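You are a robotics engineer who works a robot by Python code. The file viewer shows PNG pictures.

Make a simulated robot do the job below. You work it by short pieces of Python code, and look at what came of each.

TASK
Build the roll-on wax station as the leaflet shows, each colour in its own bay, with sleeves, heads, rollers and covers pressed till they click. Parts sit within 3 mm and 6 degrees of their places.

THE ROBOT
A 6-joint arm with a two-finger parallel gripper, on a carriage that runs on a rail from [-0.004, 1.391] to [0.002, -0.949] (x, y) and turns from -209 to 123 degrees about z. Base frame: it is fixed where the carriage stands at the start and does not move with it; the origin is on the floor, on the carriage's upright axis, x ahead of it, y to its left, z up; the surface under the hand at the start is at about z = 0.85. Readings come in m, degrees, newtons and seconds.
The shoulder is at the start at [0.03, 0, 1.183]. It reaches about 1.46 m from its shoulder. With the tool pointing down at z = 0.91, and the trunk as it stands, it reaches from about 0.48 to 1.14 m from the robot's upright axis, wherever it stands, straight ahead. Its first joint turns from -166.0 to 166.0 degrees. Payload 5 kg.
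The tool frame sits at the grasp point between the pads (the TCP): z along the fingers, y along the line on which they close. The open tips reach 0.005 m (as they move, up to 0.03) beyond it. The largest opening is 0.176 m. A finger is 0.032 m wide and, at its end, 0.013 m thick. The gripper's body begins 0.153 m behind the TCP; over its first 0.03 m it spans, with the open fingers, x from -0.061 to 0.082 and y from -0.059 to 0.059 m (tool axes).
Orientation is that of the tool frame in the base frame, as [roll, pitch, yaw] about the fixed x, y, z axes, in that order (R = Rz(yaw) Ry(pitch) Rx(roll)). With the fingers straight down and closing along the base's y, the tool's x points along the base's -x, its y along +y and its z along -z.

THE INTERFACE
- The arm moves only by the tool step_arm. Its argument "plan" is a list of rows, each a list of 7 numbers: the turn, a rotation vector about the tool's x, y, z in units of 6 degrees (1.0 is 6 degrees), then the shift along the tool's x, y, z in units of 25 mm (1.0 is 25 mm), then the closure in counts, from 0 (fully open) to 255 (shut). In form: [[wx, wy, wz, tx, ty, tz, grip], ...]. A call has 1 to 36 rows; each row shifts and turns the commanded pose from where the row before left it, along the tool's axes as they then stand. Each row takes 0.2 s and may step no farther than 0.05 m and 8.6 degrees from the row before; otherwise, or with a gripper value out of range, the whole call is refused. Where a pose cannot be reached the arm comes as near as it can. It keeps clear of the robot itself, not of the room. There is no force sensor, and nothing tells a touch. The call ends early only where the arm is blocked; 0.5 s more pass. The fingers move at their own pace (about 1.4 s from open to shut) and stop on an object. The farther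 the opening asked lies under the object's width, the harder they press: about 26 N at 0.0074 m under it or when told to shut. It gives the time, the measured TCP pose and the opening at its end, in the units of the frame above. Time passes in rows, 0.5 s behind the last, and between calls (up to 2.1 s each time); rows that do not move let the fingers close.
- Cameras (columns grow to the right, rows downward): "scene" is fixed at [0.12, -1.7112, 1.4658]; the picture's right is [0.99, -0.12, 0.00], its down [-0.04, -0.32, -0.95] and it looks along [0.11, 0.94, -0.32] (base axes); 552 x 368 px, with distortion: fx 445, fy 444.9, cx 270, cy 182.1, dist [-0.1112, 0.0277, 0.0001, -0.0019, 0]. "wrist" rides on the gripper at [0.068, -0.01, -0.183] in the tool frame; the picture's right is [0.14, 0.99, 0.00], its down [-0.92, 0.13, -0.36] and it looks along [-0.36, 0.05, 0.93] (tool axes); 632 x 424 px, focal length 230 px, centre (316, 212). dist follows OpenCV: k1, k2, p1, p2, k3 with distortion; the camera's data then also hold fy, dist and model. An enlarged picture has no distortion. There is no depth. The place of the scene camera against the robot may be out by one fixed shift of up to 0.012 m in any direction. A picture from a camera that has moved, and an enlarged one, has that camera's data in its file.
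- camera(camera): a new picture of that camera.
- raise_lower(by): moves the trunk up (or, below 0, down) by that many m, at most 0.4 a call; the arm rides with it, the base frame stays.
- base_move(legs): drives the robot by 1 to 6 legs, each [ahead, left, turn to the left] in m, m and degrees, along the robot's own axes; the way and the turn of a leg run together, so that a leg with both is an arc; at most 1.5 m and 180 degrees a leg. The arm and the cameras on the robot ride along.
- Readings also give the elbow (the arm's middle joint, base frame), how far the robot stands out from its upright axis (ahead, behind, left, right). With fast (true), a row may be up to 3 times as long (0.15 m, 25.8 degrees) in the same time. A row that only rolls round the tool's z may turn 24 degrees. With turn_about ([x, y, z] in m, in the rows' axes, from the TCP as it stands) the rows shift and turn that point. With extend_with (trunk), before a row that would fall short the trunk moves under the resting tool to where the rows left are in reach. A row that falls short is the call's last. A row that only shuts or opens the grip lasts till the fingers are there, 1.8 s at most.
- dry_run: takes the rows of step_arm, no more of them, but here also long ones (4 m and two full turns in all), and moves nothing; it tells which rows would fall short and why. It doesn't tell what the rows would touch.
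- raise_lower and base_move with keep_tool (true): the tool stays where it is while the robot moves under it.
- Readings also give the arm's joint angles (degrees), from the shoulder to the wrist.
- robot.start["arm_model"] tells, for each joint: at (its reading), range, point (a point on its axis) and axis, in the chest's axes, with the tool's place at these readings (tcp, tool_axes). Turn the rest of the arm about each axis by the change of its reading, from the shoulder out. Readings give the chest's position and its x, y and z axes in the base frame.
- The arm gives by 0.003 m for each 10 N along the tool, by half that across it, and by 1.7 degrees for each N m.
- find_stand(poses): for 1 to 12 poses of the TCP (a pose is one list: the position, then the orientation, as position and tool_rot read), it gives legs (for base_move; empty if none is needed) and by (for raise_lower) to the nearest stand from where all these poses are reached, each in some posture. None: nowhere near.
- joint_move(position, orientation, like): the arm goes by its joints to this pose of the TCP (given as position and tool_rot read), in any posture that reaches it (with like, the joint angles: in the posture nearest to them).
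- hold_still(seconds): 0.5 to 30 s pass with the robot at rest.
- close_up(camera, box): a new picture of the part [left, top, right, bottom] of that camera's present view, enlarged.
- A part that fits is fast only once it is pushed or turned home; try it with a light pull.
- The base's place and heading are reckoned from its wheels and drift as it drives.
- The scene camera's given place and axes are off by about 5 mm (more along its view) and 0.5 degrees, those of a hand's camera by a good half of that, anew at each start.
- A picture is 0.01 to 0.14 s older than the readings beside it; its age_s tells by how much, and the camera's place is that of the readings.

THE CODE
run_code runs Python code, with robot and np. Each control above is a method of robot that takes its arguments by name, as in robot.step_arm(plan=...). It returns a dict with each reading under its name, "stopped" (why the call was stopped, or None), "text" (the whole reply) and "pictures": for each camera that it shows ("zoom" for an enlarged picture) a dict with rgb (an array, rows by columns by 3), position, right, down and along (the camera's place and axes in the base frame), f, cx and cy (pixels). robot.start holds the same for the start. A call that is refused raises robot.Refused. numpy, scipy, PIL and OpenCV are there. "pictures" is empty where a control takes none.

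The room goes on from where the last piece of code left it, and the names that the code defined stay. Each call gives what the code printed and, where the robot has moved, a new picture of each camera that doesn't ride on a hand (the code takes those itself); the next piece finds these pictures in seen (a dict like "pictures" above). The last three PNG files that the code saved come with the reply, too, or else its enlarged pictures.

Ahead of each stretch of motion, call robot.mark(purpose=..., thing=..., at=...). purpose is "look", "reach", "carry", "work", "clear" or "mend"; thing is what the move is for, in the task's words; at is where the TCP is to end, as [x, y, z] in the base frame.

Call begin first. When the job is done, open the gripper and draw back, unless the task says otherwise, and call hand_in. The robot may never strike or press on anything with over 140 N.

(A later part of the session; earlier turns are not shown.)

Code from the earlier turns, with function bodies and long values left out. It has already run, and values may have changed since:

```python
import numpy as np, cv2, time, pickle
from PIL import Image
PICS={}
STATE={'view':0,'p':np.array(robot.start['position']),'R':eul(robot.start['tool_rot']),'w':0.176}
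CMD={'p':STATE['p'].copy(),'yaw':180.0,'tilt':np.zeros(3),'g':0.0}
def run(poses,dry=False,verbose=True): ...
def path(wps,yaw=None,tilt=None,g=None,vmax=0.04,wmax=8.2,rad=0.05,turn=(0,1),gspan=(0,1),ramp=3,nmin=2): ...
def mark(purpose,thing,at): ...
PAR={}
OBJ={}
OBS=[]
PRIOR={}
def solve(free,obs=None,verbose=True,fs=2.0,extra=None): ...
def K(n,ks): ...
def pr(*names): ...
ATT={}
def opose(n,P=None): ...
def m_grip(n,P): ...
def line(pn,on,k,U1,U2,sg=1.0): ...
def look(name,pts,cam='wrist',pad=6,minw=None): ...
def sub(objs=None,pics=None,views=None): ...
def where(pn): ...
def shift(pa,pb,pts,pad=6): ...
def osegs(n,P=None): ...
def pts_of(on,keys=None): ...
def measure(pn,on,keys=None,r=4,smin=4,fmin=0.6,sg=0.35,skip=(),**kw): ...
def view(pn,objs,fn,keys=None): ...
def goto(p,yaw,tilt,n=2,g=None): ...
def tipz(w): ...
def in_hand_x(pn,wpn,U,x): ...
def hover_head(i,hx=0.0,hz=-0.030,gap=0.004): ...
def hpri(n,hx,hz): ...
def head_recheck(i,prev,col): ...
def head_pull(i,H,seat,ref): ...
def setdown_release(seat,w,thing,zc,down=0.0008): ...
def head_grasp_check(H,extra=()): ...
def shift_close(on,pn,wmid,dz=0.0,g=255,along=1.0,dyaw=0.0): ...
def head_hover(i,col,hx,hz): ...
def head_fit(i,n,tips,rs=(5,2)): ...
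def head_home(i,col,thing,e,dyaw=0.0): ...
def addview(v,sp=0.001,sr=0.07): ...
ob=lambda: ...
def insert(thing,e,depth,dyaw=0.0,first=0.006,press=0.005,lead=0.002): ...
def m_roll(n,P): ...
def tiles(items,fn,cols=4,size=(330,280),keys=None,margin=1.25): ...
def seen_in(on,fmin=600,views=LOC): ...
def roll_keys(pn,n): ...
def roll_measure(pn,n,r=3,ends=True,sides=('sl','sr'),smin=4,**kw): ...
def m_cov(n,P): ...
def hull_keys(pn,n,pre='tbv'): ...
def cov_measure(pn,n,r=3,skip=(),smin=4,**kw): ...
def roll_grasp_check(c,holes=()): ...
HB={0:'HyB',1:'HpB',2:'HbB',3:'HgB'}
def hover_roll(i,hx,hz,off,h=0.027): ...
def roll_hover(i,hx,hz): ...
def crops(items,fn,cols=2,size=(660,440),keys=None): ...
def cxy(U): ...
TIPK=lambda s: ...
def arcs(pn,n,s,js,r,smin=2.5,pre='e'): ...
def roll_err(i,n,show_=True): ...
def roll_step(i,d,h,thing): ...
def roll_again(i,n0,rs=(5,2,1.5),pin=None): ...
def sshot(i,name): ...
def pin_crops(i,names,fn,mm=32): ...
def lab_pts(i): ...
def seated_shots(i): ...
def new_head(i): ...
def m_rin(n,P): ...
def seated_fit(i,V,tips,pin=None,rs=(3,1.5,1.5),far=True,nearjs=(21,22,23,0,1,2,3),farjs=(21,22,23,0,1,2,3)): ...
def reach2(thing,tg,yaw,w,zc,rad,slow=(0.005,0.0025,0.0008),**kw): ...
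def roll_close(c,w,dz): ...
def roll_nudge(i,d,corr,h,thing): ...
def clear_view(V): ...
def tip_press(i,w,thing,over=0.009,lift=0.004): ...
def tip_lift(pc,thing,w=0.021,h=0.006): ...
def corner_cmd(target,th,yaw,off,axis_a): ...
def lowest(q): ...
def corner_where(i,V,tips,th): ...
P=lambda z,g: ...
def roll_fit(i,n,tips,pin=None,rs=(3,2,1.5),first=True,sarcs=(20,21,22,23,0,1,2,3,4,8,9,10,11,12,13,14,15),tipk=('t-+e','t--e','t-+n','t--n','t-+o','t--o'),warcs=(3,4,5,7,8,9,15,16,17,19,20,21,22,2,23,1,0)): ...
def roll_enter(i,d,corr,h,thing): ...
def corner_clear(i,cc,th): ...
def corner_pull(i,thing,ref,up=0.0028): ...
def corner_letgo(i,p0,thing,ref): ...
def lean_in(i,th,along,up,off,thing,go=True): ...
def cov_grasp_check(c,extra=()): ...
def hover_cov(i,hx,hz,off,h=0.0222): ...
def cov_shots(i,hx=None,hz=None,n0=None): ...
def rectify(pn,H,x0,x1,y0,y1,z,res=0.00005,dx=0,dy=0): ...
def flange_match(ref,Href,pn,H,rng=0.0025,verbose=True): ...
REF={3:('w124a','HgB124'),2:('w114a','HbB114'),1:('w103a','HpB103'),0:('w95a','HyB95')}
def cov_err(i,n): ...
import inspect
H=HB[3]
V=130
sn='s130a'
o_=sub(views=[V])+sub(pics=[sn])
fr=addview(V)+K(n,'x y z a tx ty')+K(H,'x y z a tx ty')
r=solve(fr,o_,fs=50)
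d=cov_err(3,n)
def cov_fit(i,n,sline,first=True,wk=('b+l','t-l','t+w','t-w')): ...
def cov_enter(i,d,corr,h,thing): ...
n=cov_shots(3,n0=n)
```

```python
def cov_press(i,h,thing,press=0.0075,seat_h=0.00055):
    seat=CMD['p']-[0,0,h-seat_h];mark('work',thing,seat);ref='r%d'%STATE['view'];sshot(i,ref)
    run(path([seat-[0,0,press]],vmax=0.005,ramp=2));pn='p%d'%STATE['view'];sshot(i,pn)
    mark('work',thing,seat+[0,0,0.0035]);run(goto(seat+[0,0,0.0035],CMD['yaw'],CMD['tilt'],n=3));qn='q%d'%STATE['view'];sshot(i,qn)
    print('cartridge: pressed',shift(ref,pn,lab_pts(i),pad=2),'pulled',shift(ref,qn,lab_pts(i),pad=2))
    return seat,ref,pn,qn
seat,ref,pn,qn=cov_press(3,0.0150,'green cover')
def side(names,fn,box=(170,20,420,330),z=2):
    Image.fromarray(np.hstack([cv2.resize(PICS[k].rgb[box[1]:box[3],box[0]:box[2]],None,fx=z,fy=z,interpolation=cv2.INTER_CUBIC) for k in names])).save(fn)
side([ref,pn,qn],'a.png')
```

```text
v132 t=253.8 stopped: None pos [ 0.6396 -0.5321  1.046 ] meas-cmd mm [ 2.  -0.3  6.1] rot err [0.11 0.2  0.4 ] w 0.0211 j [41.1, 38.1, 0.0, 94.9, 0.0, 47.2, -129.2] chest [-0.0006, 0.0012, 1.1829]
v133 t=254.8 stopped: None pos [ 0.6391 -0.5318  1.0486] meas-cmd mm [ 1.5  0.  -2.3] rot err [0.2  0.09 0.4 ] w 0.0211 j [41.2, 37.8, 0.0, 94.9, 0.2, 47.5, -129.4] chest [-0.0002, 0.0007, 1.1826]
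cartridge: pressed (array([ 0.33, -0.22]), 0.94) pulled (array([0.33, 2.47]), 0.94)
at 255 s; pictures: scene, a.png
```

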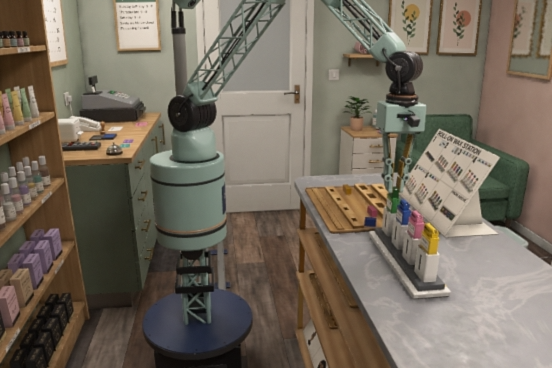

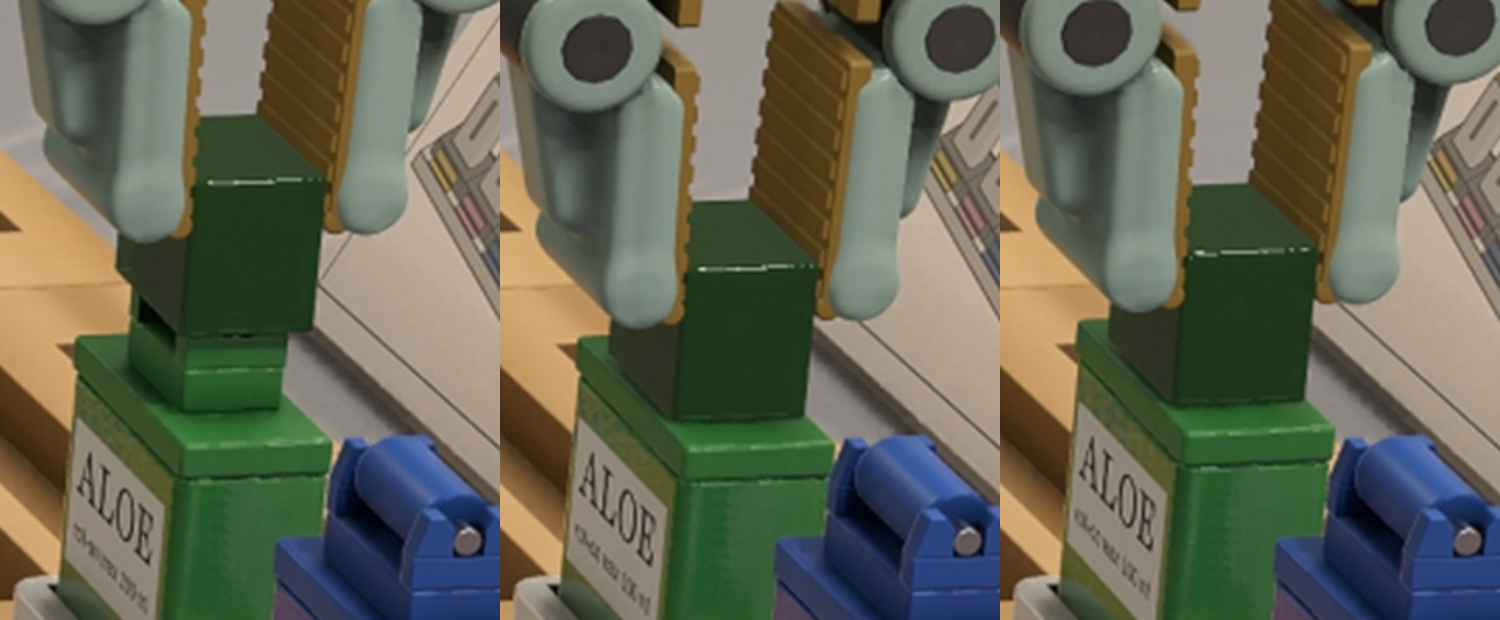

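```python
pr('Vb','Vp','Vy')
look('sb',np.r_[pts_of('Vb',['t','b']),pts_of('Vp',['t','b'])],'scene',minw=70,pad=6);view('sb',['Vb','Vp'],'a.png')
print([k for k in OBJ if k not in ATT][:80])
```

```text
Vb x=618.41(0.02) y=-410.58(0.03) z=881.87(0.04) a=-21.07(0.11) tx=0.00 ty=0.00
Vp x=656.41(0.03) y=-320.55(0.06) z=881.79(0.05) a=90.90(0.11) tx=0.00 ty=0.00
Vy x=632.70(0.02) y=-82.67(0.02) z=881.73(0.06) a=90.14(0.06) tx=0.00 ty=0.00
['base', 'rowH', 'rowC', 'rowS', 'S2', 'S1', 'SB3', 'SB2', 'S3', 'S4', 'Cg', 'Cp', 'Cy', 'Cb', 'SB1', 'SB0', 'CB3', 'CB2', 'CB1', 'CB0', 'Hg', 'Hp', 'Hb', 'Hy', 'HgB', 'HbB', 'HpB', 'HyB', 'Rg', 'Rb', 'Rp', 'Ry', 'Vg', 'Vb', 'Vp', 'Vy', 'RyB', 'HyB95', 'RyS95', 'HpB101', 'RpS101', 'RpB', 'HpB103', 'RpS103', 'HbB112', 'RbS112', 'HbB114', 'RbS114', 'HgB122', 'RgS122', 'HgB124', 'RgS124', 'HgB130']
at 255 s; pictures: a.png
```

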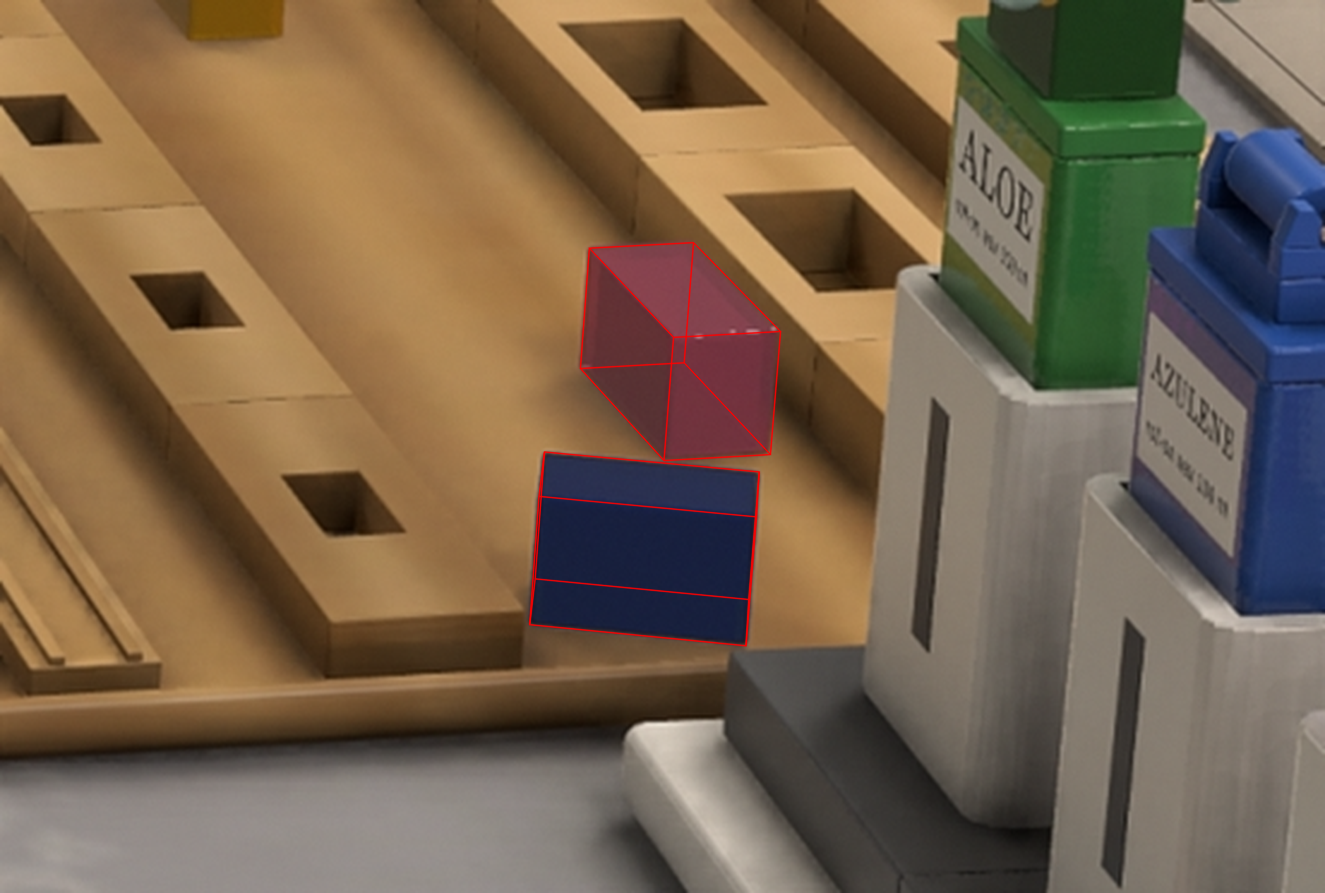

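```python
setdown_release(seat,0.031,'green cover',1.075)
t=opose('Vb')[0];tg=np.r_[t[:2],0.8720+tipz(0.031)]-[0.0003,-0.0017,-0.0004]
reach2('blue cover',tg,158.93-0.3,0.031,1.078,rad=(0.012,0.11),slow=(0.004,0.001),turn=(0.08,0.75))
sshot(3,'done3');print('green cartridge vs before',shift(ref,'done3',lab_pts(3),pad=2))
cov_grasp_check('b',[('rowH','h0'),('rowC','h0')][:0])
```

```text
v134 t=256.4 stopped: None pos [ 0.6383 -0.5325  1.0449] meas-cmd mm [ 0.7 -0.7 -1.7] rot err [0.2  0.09 0.4 ] w 0.0313 j [41.2, 38.1, 0.0, 95.0, 0.1, 47.2, -129.4] chest [0.0001, 0.0, 1.1828]
v135 t=260.6 stopped: None pos [ 0.6194 -0.4092  0.9023] meas-cmd mm [ 1.3 -0.3  0.2] rot err [-0.04 -0.09  0.27] w 0.0317 j [34.8, 42.0, 0.0, 111.7, 0.2, 26.2, -14.0] chest [0.0001, -0.0001, 1.1828]
green cartridge vs before (array([0.28, 0.13]), 0.92)
n 4 median px 0.05 rms 0.15 bad []
['t+w', 't-w', 't+l', 'b-l']
w135 tool [ 619.7 -409.3  901.9] minus cmd [ 1.6 -0.4 -0.2] rot [-0.09 -0.13  0.26]
Vb in hand frame mm [  0.8   1.7 -20. ] yaw -179.96 tilt [-0.04 -0.15]
at 261 s; pictures: scene, b.png, a.png, c.png
```

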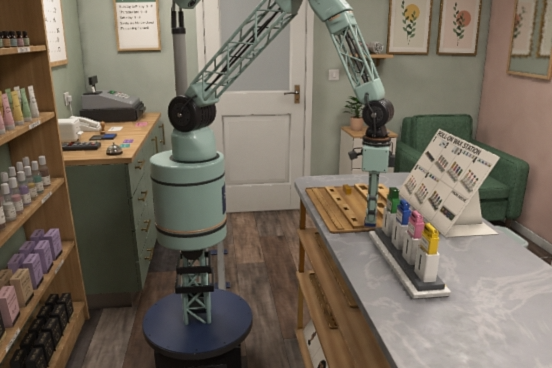

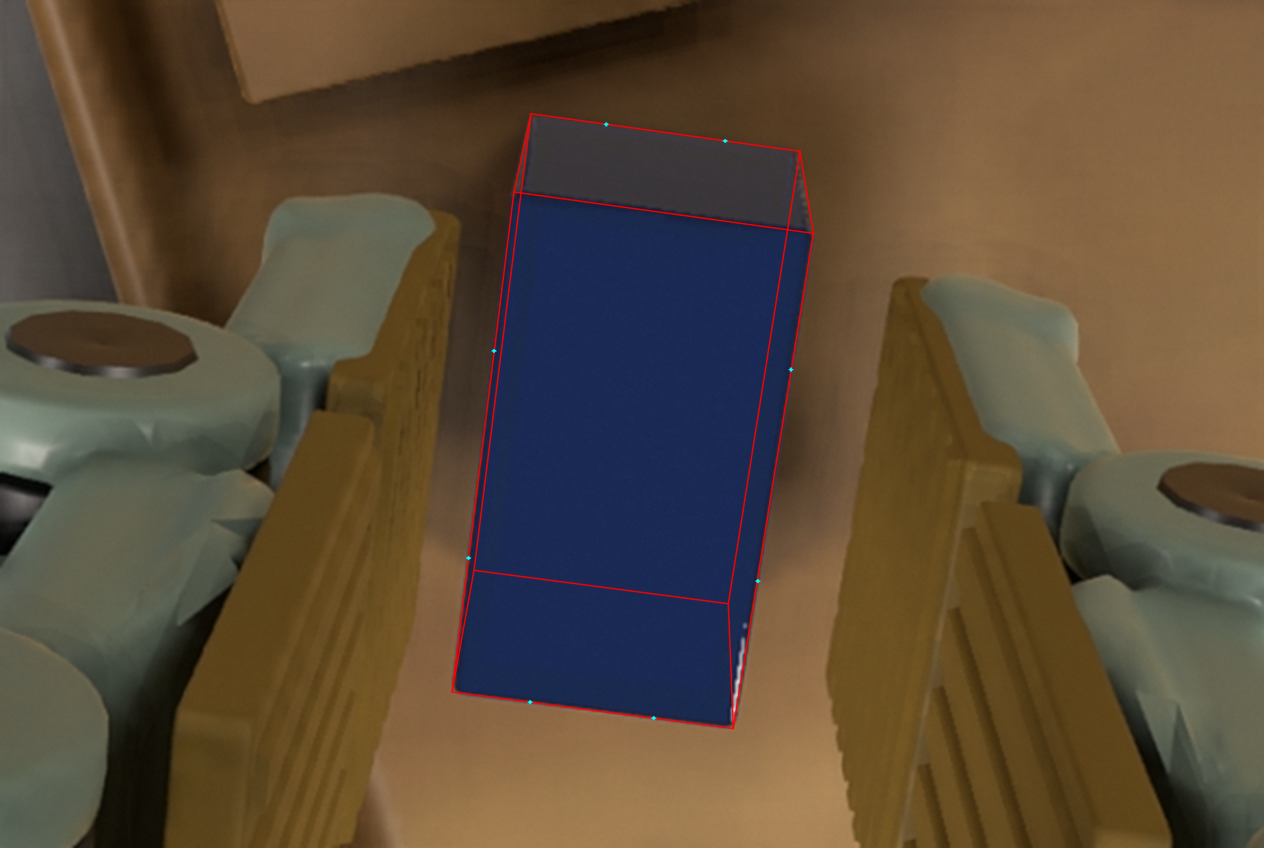

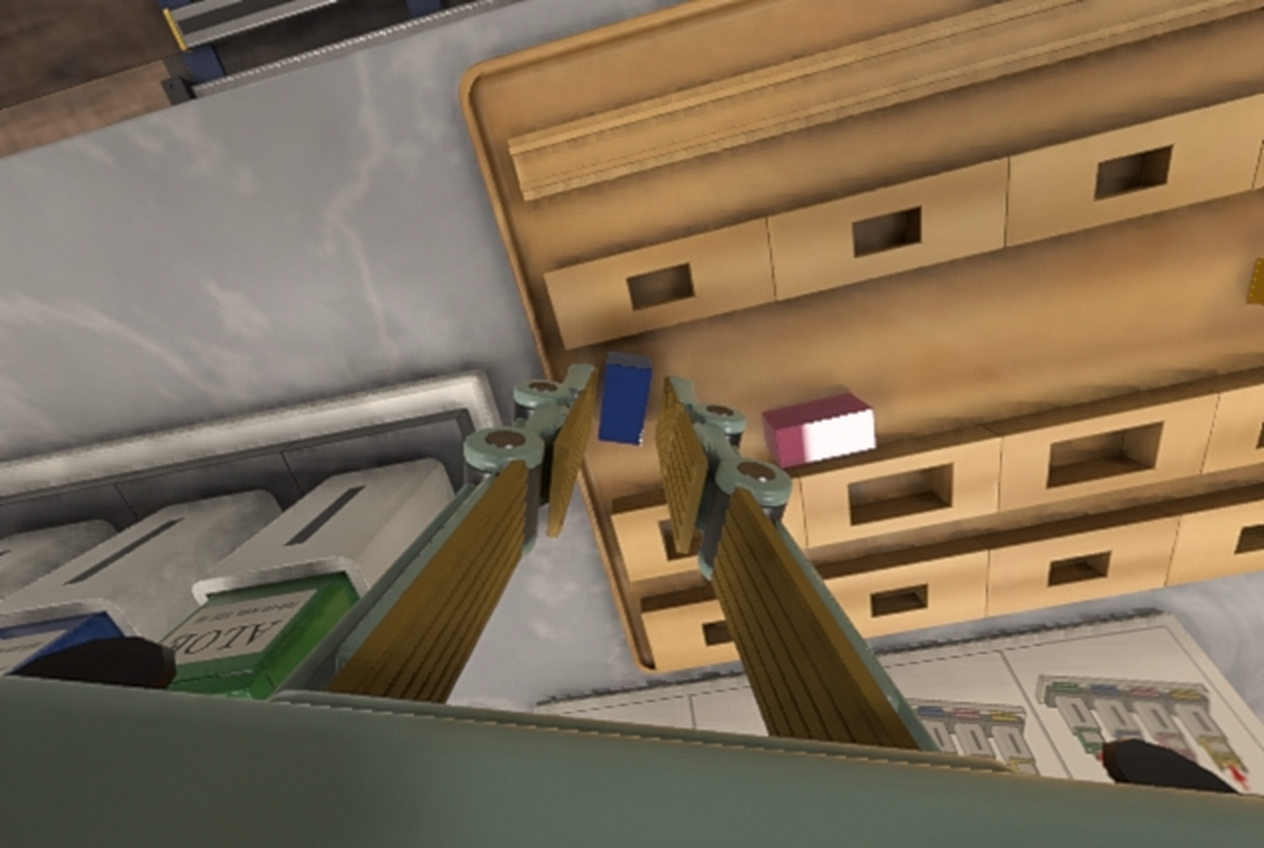

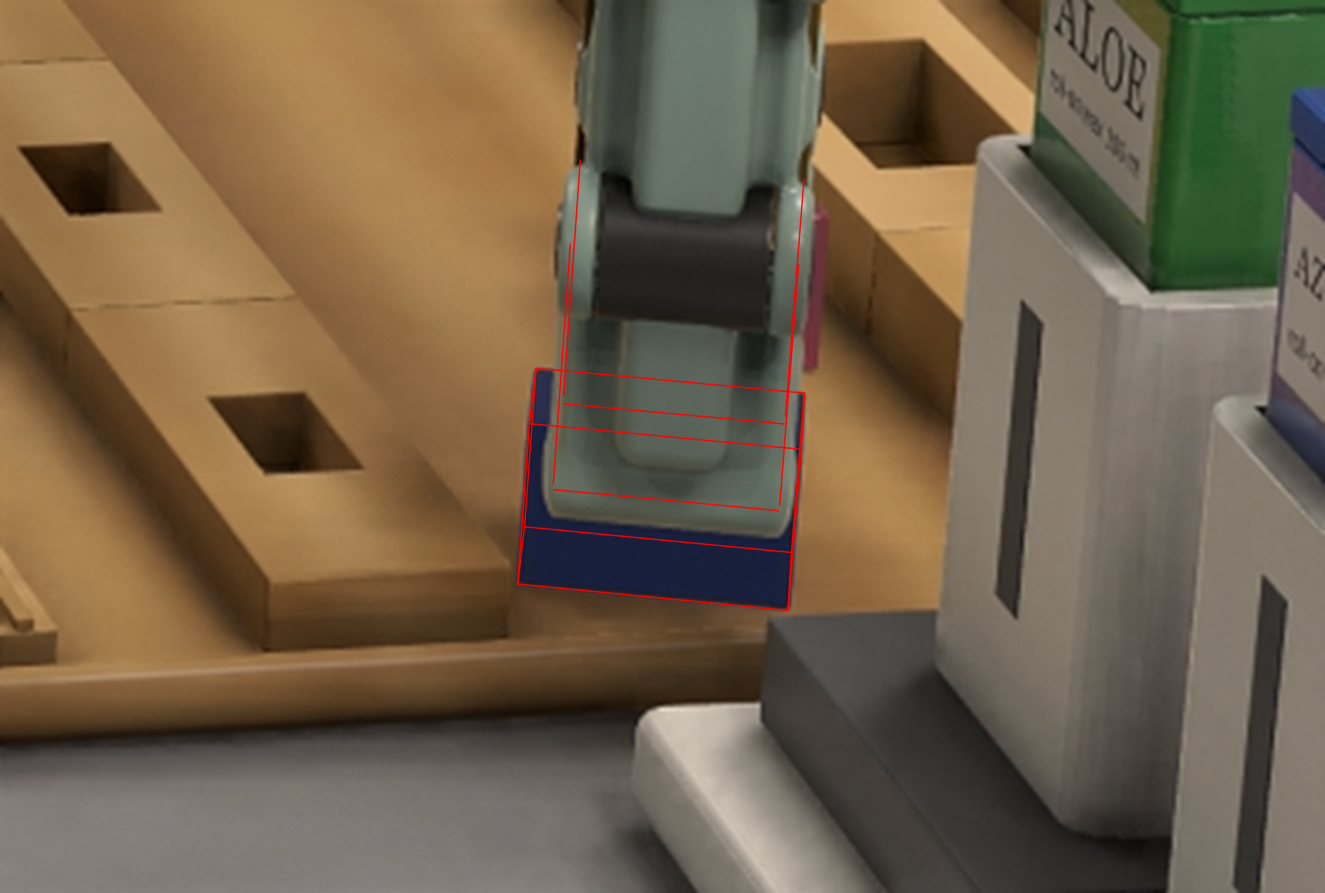

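```python
print(REF,HB); pr(HB[2]); print(tipz(0.021),tipz(0.031))
```

```text
{3: ('w124a', 'HgB124'), 2: ('w114a', 'HbB114'), 1: ('w103a', 'HpB103'), 0: ('w95a', 'HyB95')} {0: 'HyB95', 1: 'HpB103', 2: 'HbB114', 3: 'HgB130'}
HbB114 x=636.05(0.10) y=-620.80(0.08) z=1002.53(0.08) a=87.89(0.10) tx=0.10(0.11) ty=-0.22(0.24)
0.028924188307885464 0.029671333971732404
at 261 s; pictures: none, as the robot has not moved
```

```python
mark('reach','blue cover',CMD['p'])
shift_close('Vb','w135',0.026,along=0.0)
assert 0.019<STATE['w']<0.0225
hx,hz=0.0008,-0.0197
reach2('blue cover',hover_cov(2,hx,hz,(0.0014,-0.0016,0.0003)),267.6,None,1.097,rad=(0.08,0.02),slow=(0.008,0.0045,0.0022,0.0007),turn=(0.12,0.85))
n=cov_shots(2,hx,hz)
```

```text
v136 t=261.6 stopped: None pos [ 0.618  -0.4114  0.8998] meas-cmd mm [ 0.5 -1.  -2.3] rot err [-0.07 -0.19  0.27] w 0.0213 j [35.0, 42.0, 0.0, 111.7, 0.3, 26.1, -14.2] chest [0.0001, 0.0001, 1.1828]
v137 t=266.4 stopped: None pos [ 0.6364 -0.6205  1.0682] meas-cmd mm [ 1.8 -2.1 -0.9] rot err [0.1 0.1 0.3] w 0.0213 j [45.6, 41.1, 0.0, 85.1, 0.1, 53.9, -133.6] chest [0.0001, 0.0, 1.1828]
at 266 s; pictures: scene, b.png, c.png
```

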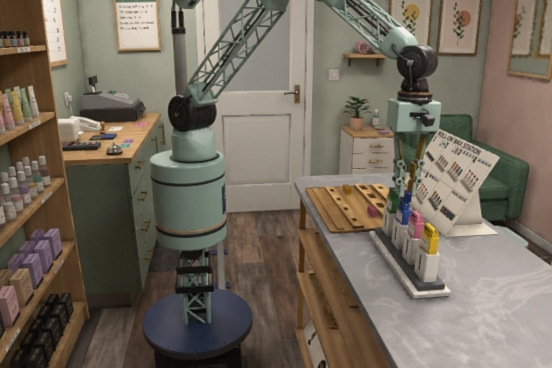

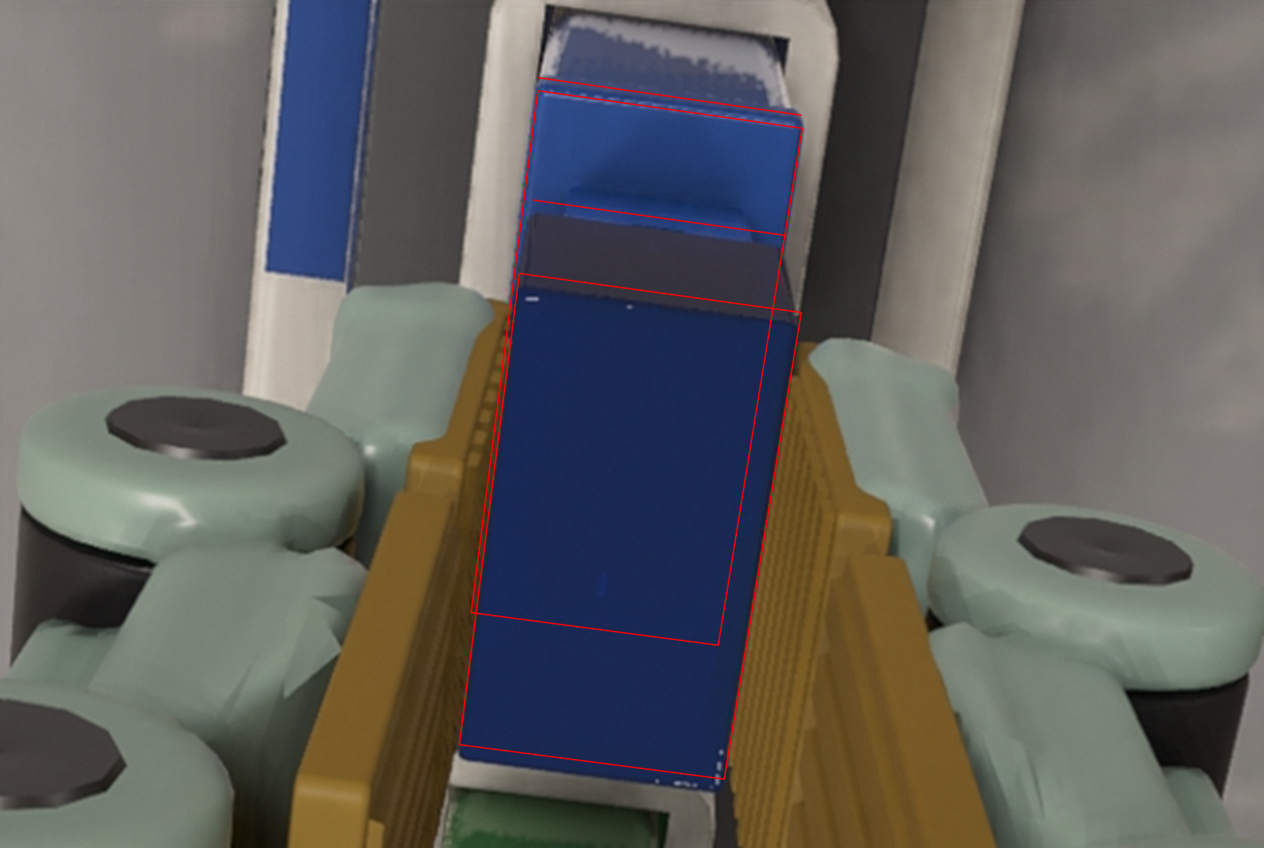

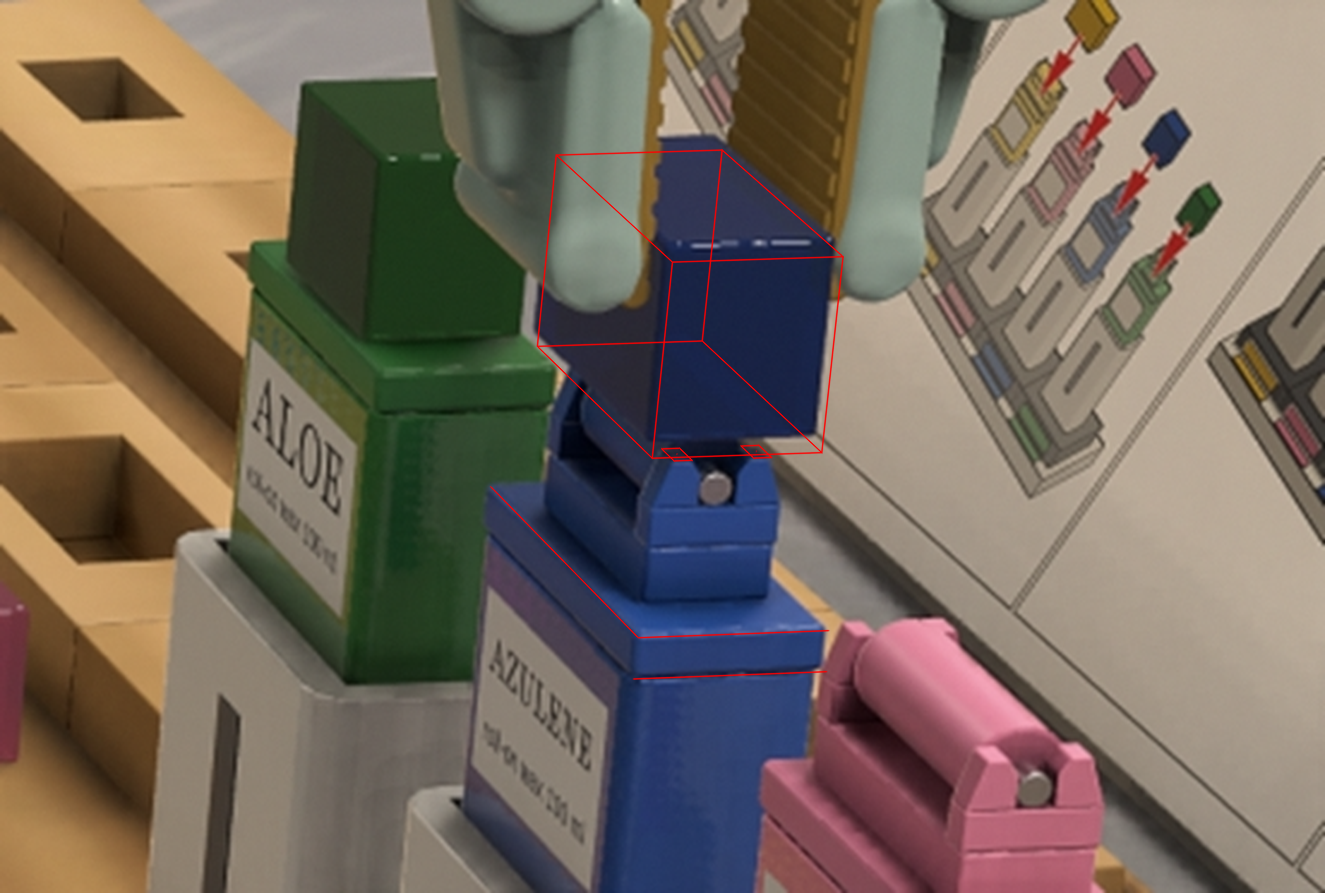

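```python
PAR[n+'.x']=-0.0002;PRIOR[n+'.x']=(-0.0002,0.001)
d=cov_fit(2,n,[('b+l',(745,438),(805,436)),('t-l',(668,137),(710,135)),('v+w',(827,320),(816,425))])
```

```text
[('f-l', 0.96, [0.05, 0.15]), ('f-w', 0.9, [0.05, -0.1])]
n 13 median px 0.23 rms 0.36 bad []
['t+w', 't-l', 't-w', 'b+l', 'i-l', 'f-l', 'g-l', 'v-l']
Vb137 x=-0.25(0.14) y=0.00(0.03) z=-19.04(0.27) a=-0.01(0.17) tx=-0.44(0.40) ty=-0.61(0.25)
HbB137 x=635.84(0.13) y=-620.74(0.09) z=1002.37(0.12) a=88.07(0.22) tx=-0.01(0.26) ty=-0.14(0.27)
w137 tool [ 636.  -620.3 1068.9] minus cmd [ 1.4 -1.9 -0.2] rot [ 0.14 -0.07  0.35]
cover mouth in head frame mm (along, across, up) [ 0.48 -0.06 22.53] yaw -0.13 lean [ 0.47 -0.51]
at 266 s; pictures: a.png, b.png
```

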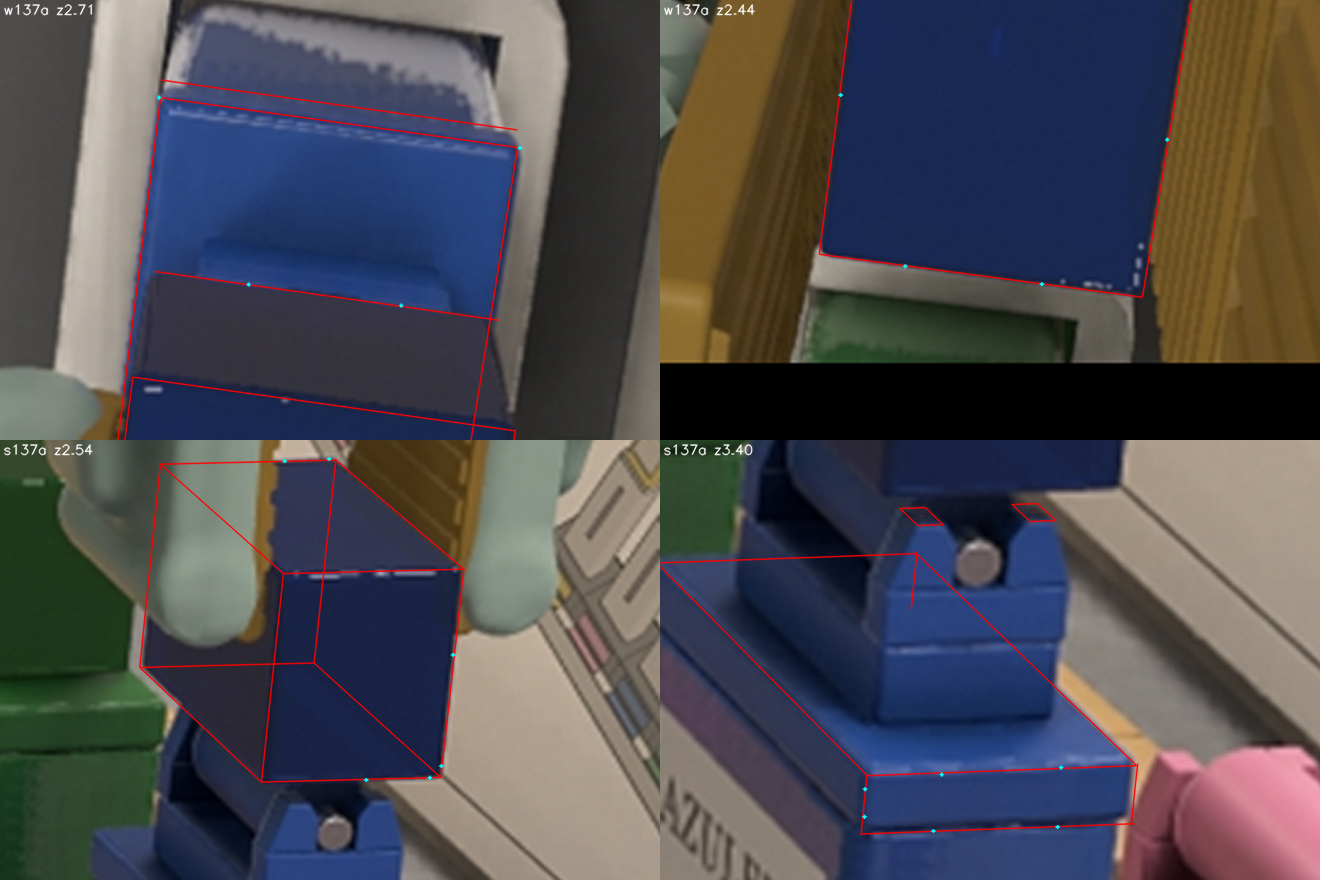

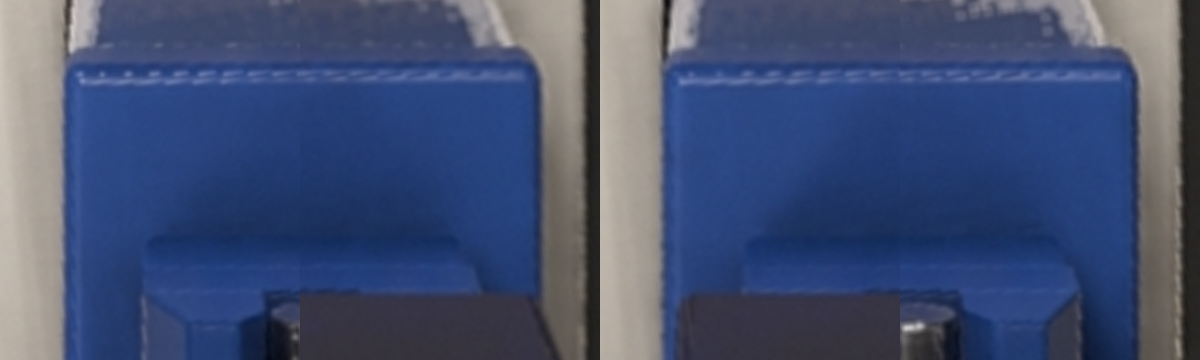

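```python
sshot(2,'e0')
cov_enter(2,d,(-0.0004,0.0),0.0150,'blue cover')
n=cov_shots(2,n0=n);sshot(2,'e1');print('cartridge',shift('e0','e1',lab_pts(2),pad=2));side(['e0','e1'],'a.png')
```

```text
v138 t=267.8 stopped: None pos [ 0.6355 -0.6203  1.0615] meas-cmd mm [ 0.9 -1.5 -0.1] rot err [ 0.1 -0.   0.3] w 0.0213 j [45.6, 41.5, 0.0, 85.5, 0.1, 53.2, -133.6] chest [0.0002, -0.0001, 1.1828]
cartridge (array([-0.03,  0.1 ]), 0.9)
at 268 s; pictures: scene, b.png, c.png, a.png
```

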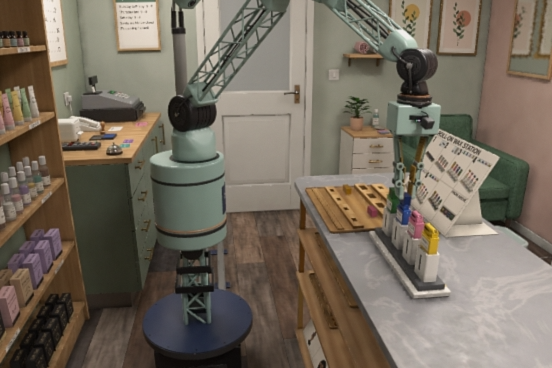

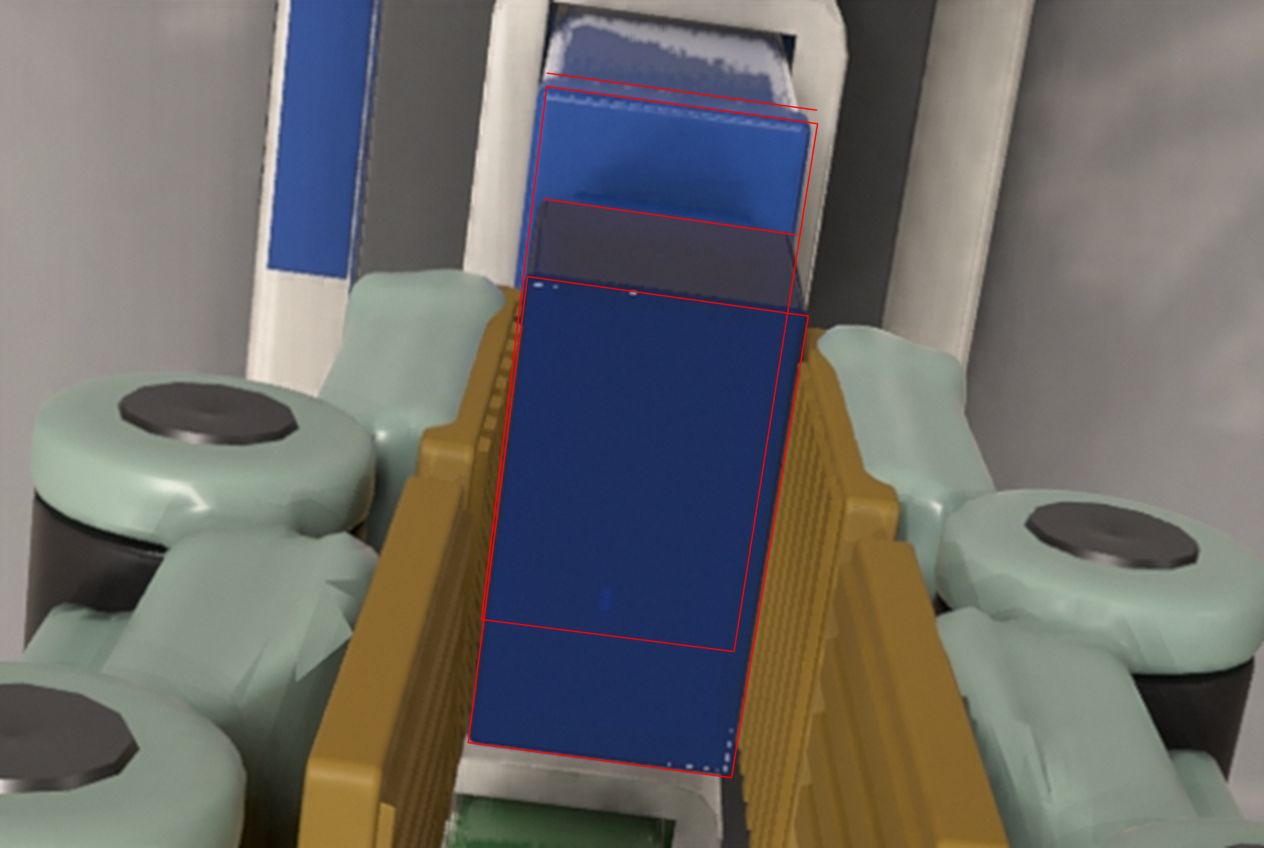

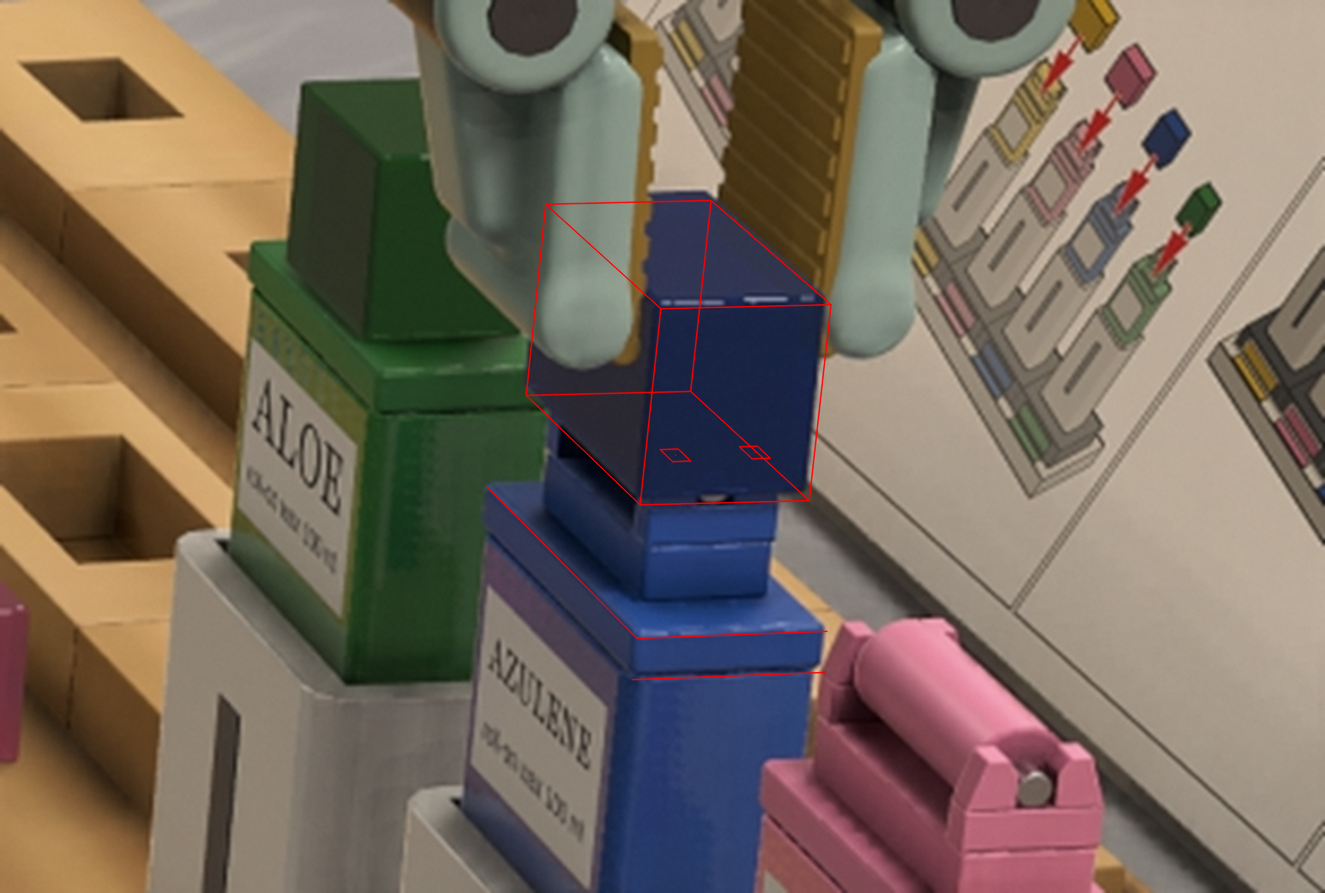

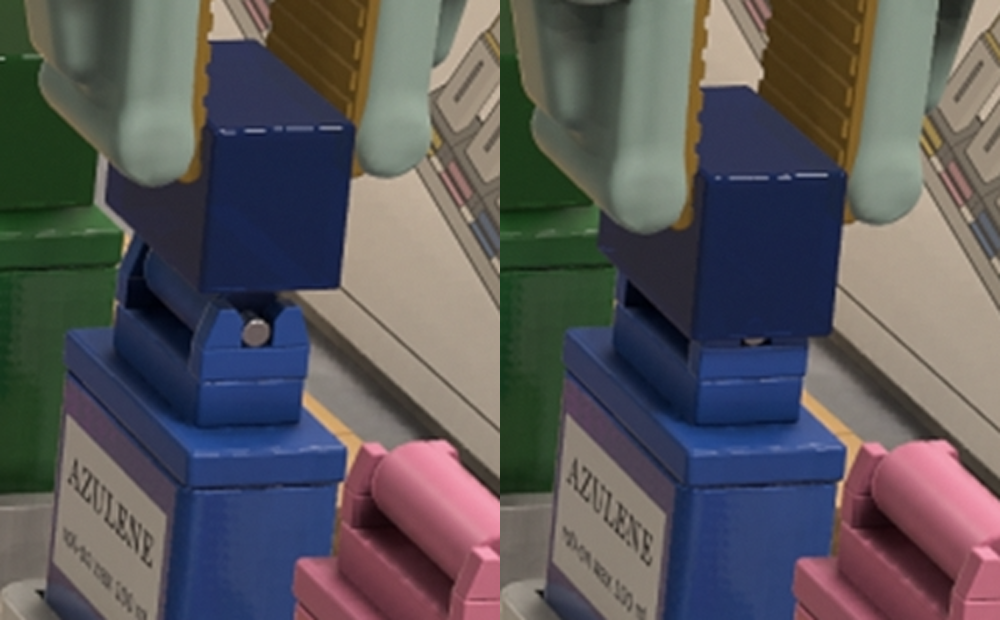

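```python
seat,ref,pn,qn=cov_press(2,0.0152,'blue cover');side([ref,pn,qn],'a.png')
```

```text
v139 t=269.1 stopped: None pos [ 0.6365 -0.6197  1.0469] meas-cmd mm [ 1.9 -0.9  7.4] rot err [ 0.1 -0.   0.3] w 0.0213 j [45.6, 42.3, 0.0, 85.8, 0.0, 52.0, -133.6] chest [-0.0004, 0.0005, 1.183]
v140 t=270.2 stopped: None pos [ 0.6354 -0.6206  1.0476] meas-cmd mm [ 0.8 -1.8 -2.9] rot err [ 0.1 -0.   0.3] w 0.0213 j [45.7, 42.0, 0.0, 85.9, 0.1, 52.1, -133.7] chest [0.0002, -0.0001, 1.1827]
cartridge: pressed (array([ 0.56, -0.23]), 0.91) pulled (array([-0.05,  1.83]), 0.96)
at 270 s; pictures: scene, a.png
```

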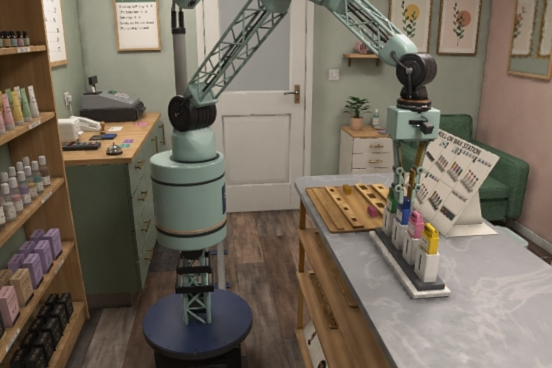

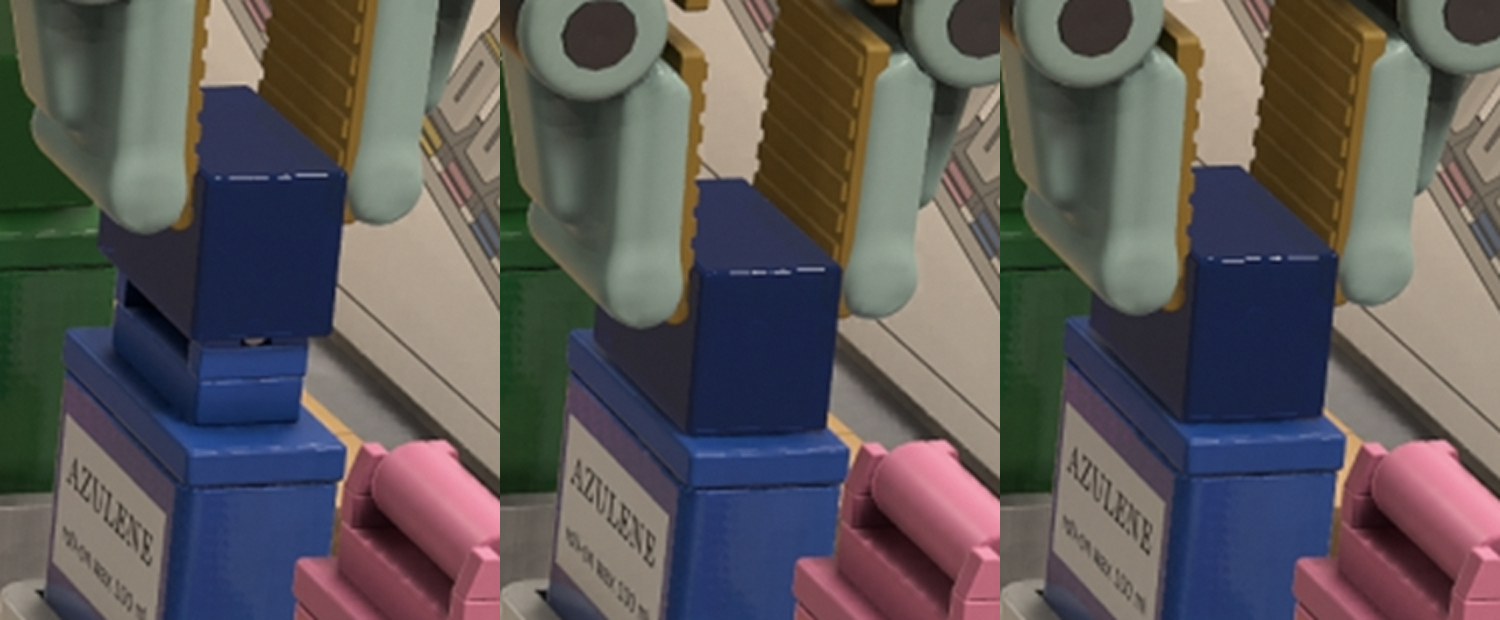

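```python
pr('rowC');S=osegs('rowC');print({k:np.round(np.array(s[:2])*1000,1).tolist() for k,s in S.items() if not k.startswith('h')})
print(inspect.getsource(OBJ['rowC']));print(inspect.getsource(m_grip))
view('sb',['rowC','Vp'],'a.png');view('w135',['rowC','Vp'],'b.png')
```

```text
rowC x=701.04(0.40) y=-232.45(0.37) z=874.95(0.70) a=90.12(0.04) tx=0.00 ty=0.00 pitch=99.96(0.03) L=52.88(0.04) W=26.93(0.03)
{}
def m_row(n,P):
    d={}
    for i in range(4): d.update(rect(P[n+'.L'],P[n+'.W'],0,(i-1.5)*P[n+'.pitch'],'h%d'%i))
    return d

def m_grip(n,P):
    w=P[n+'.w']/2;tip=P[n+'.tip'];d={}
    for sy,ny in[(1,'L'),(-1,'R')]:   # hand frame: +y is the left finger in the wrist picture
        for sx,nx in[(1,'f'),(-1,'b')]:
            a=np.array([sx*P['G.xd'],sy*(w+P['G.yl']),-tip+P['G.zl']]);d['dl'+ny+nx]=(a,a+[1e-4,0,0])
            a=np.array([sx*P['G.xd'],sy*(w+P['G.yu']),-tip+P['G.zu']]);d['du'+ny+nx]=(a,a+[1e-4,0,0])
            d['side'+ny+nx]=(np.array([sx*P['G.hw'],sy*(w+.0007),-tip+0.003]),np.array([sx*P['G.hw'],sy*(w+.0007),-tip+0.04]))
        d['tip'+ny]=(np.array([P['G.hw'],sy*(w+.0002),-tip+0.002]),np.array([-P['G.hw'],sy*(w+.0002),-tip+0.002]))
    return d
at 270 s; pictures: a.png, b.png
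```

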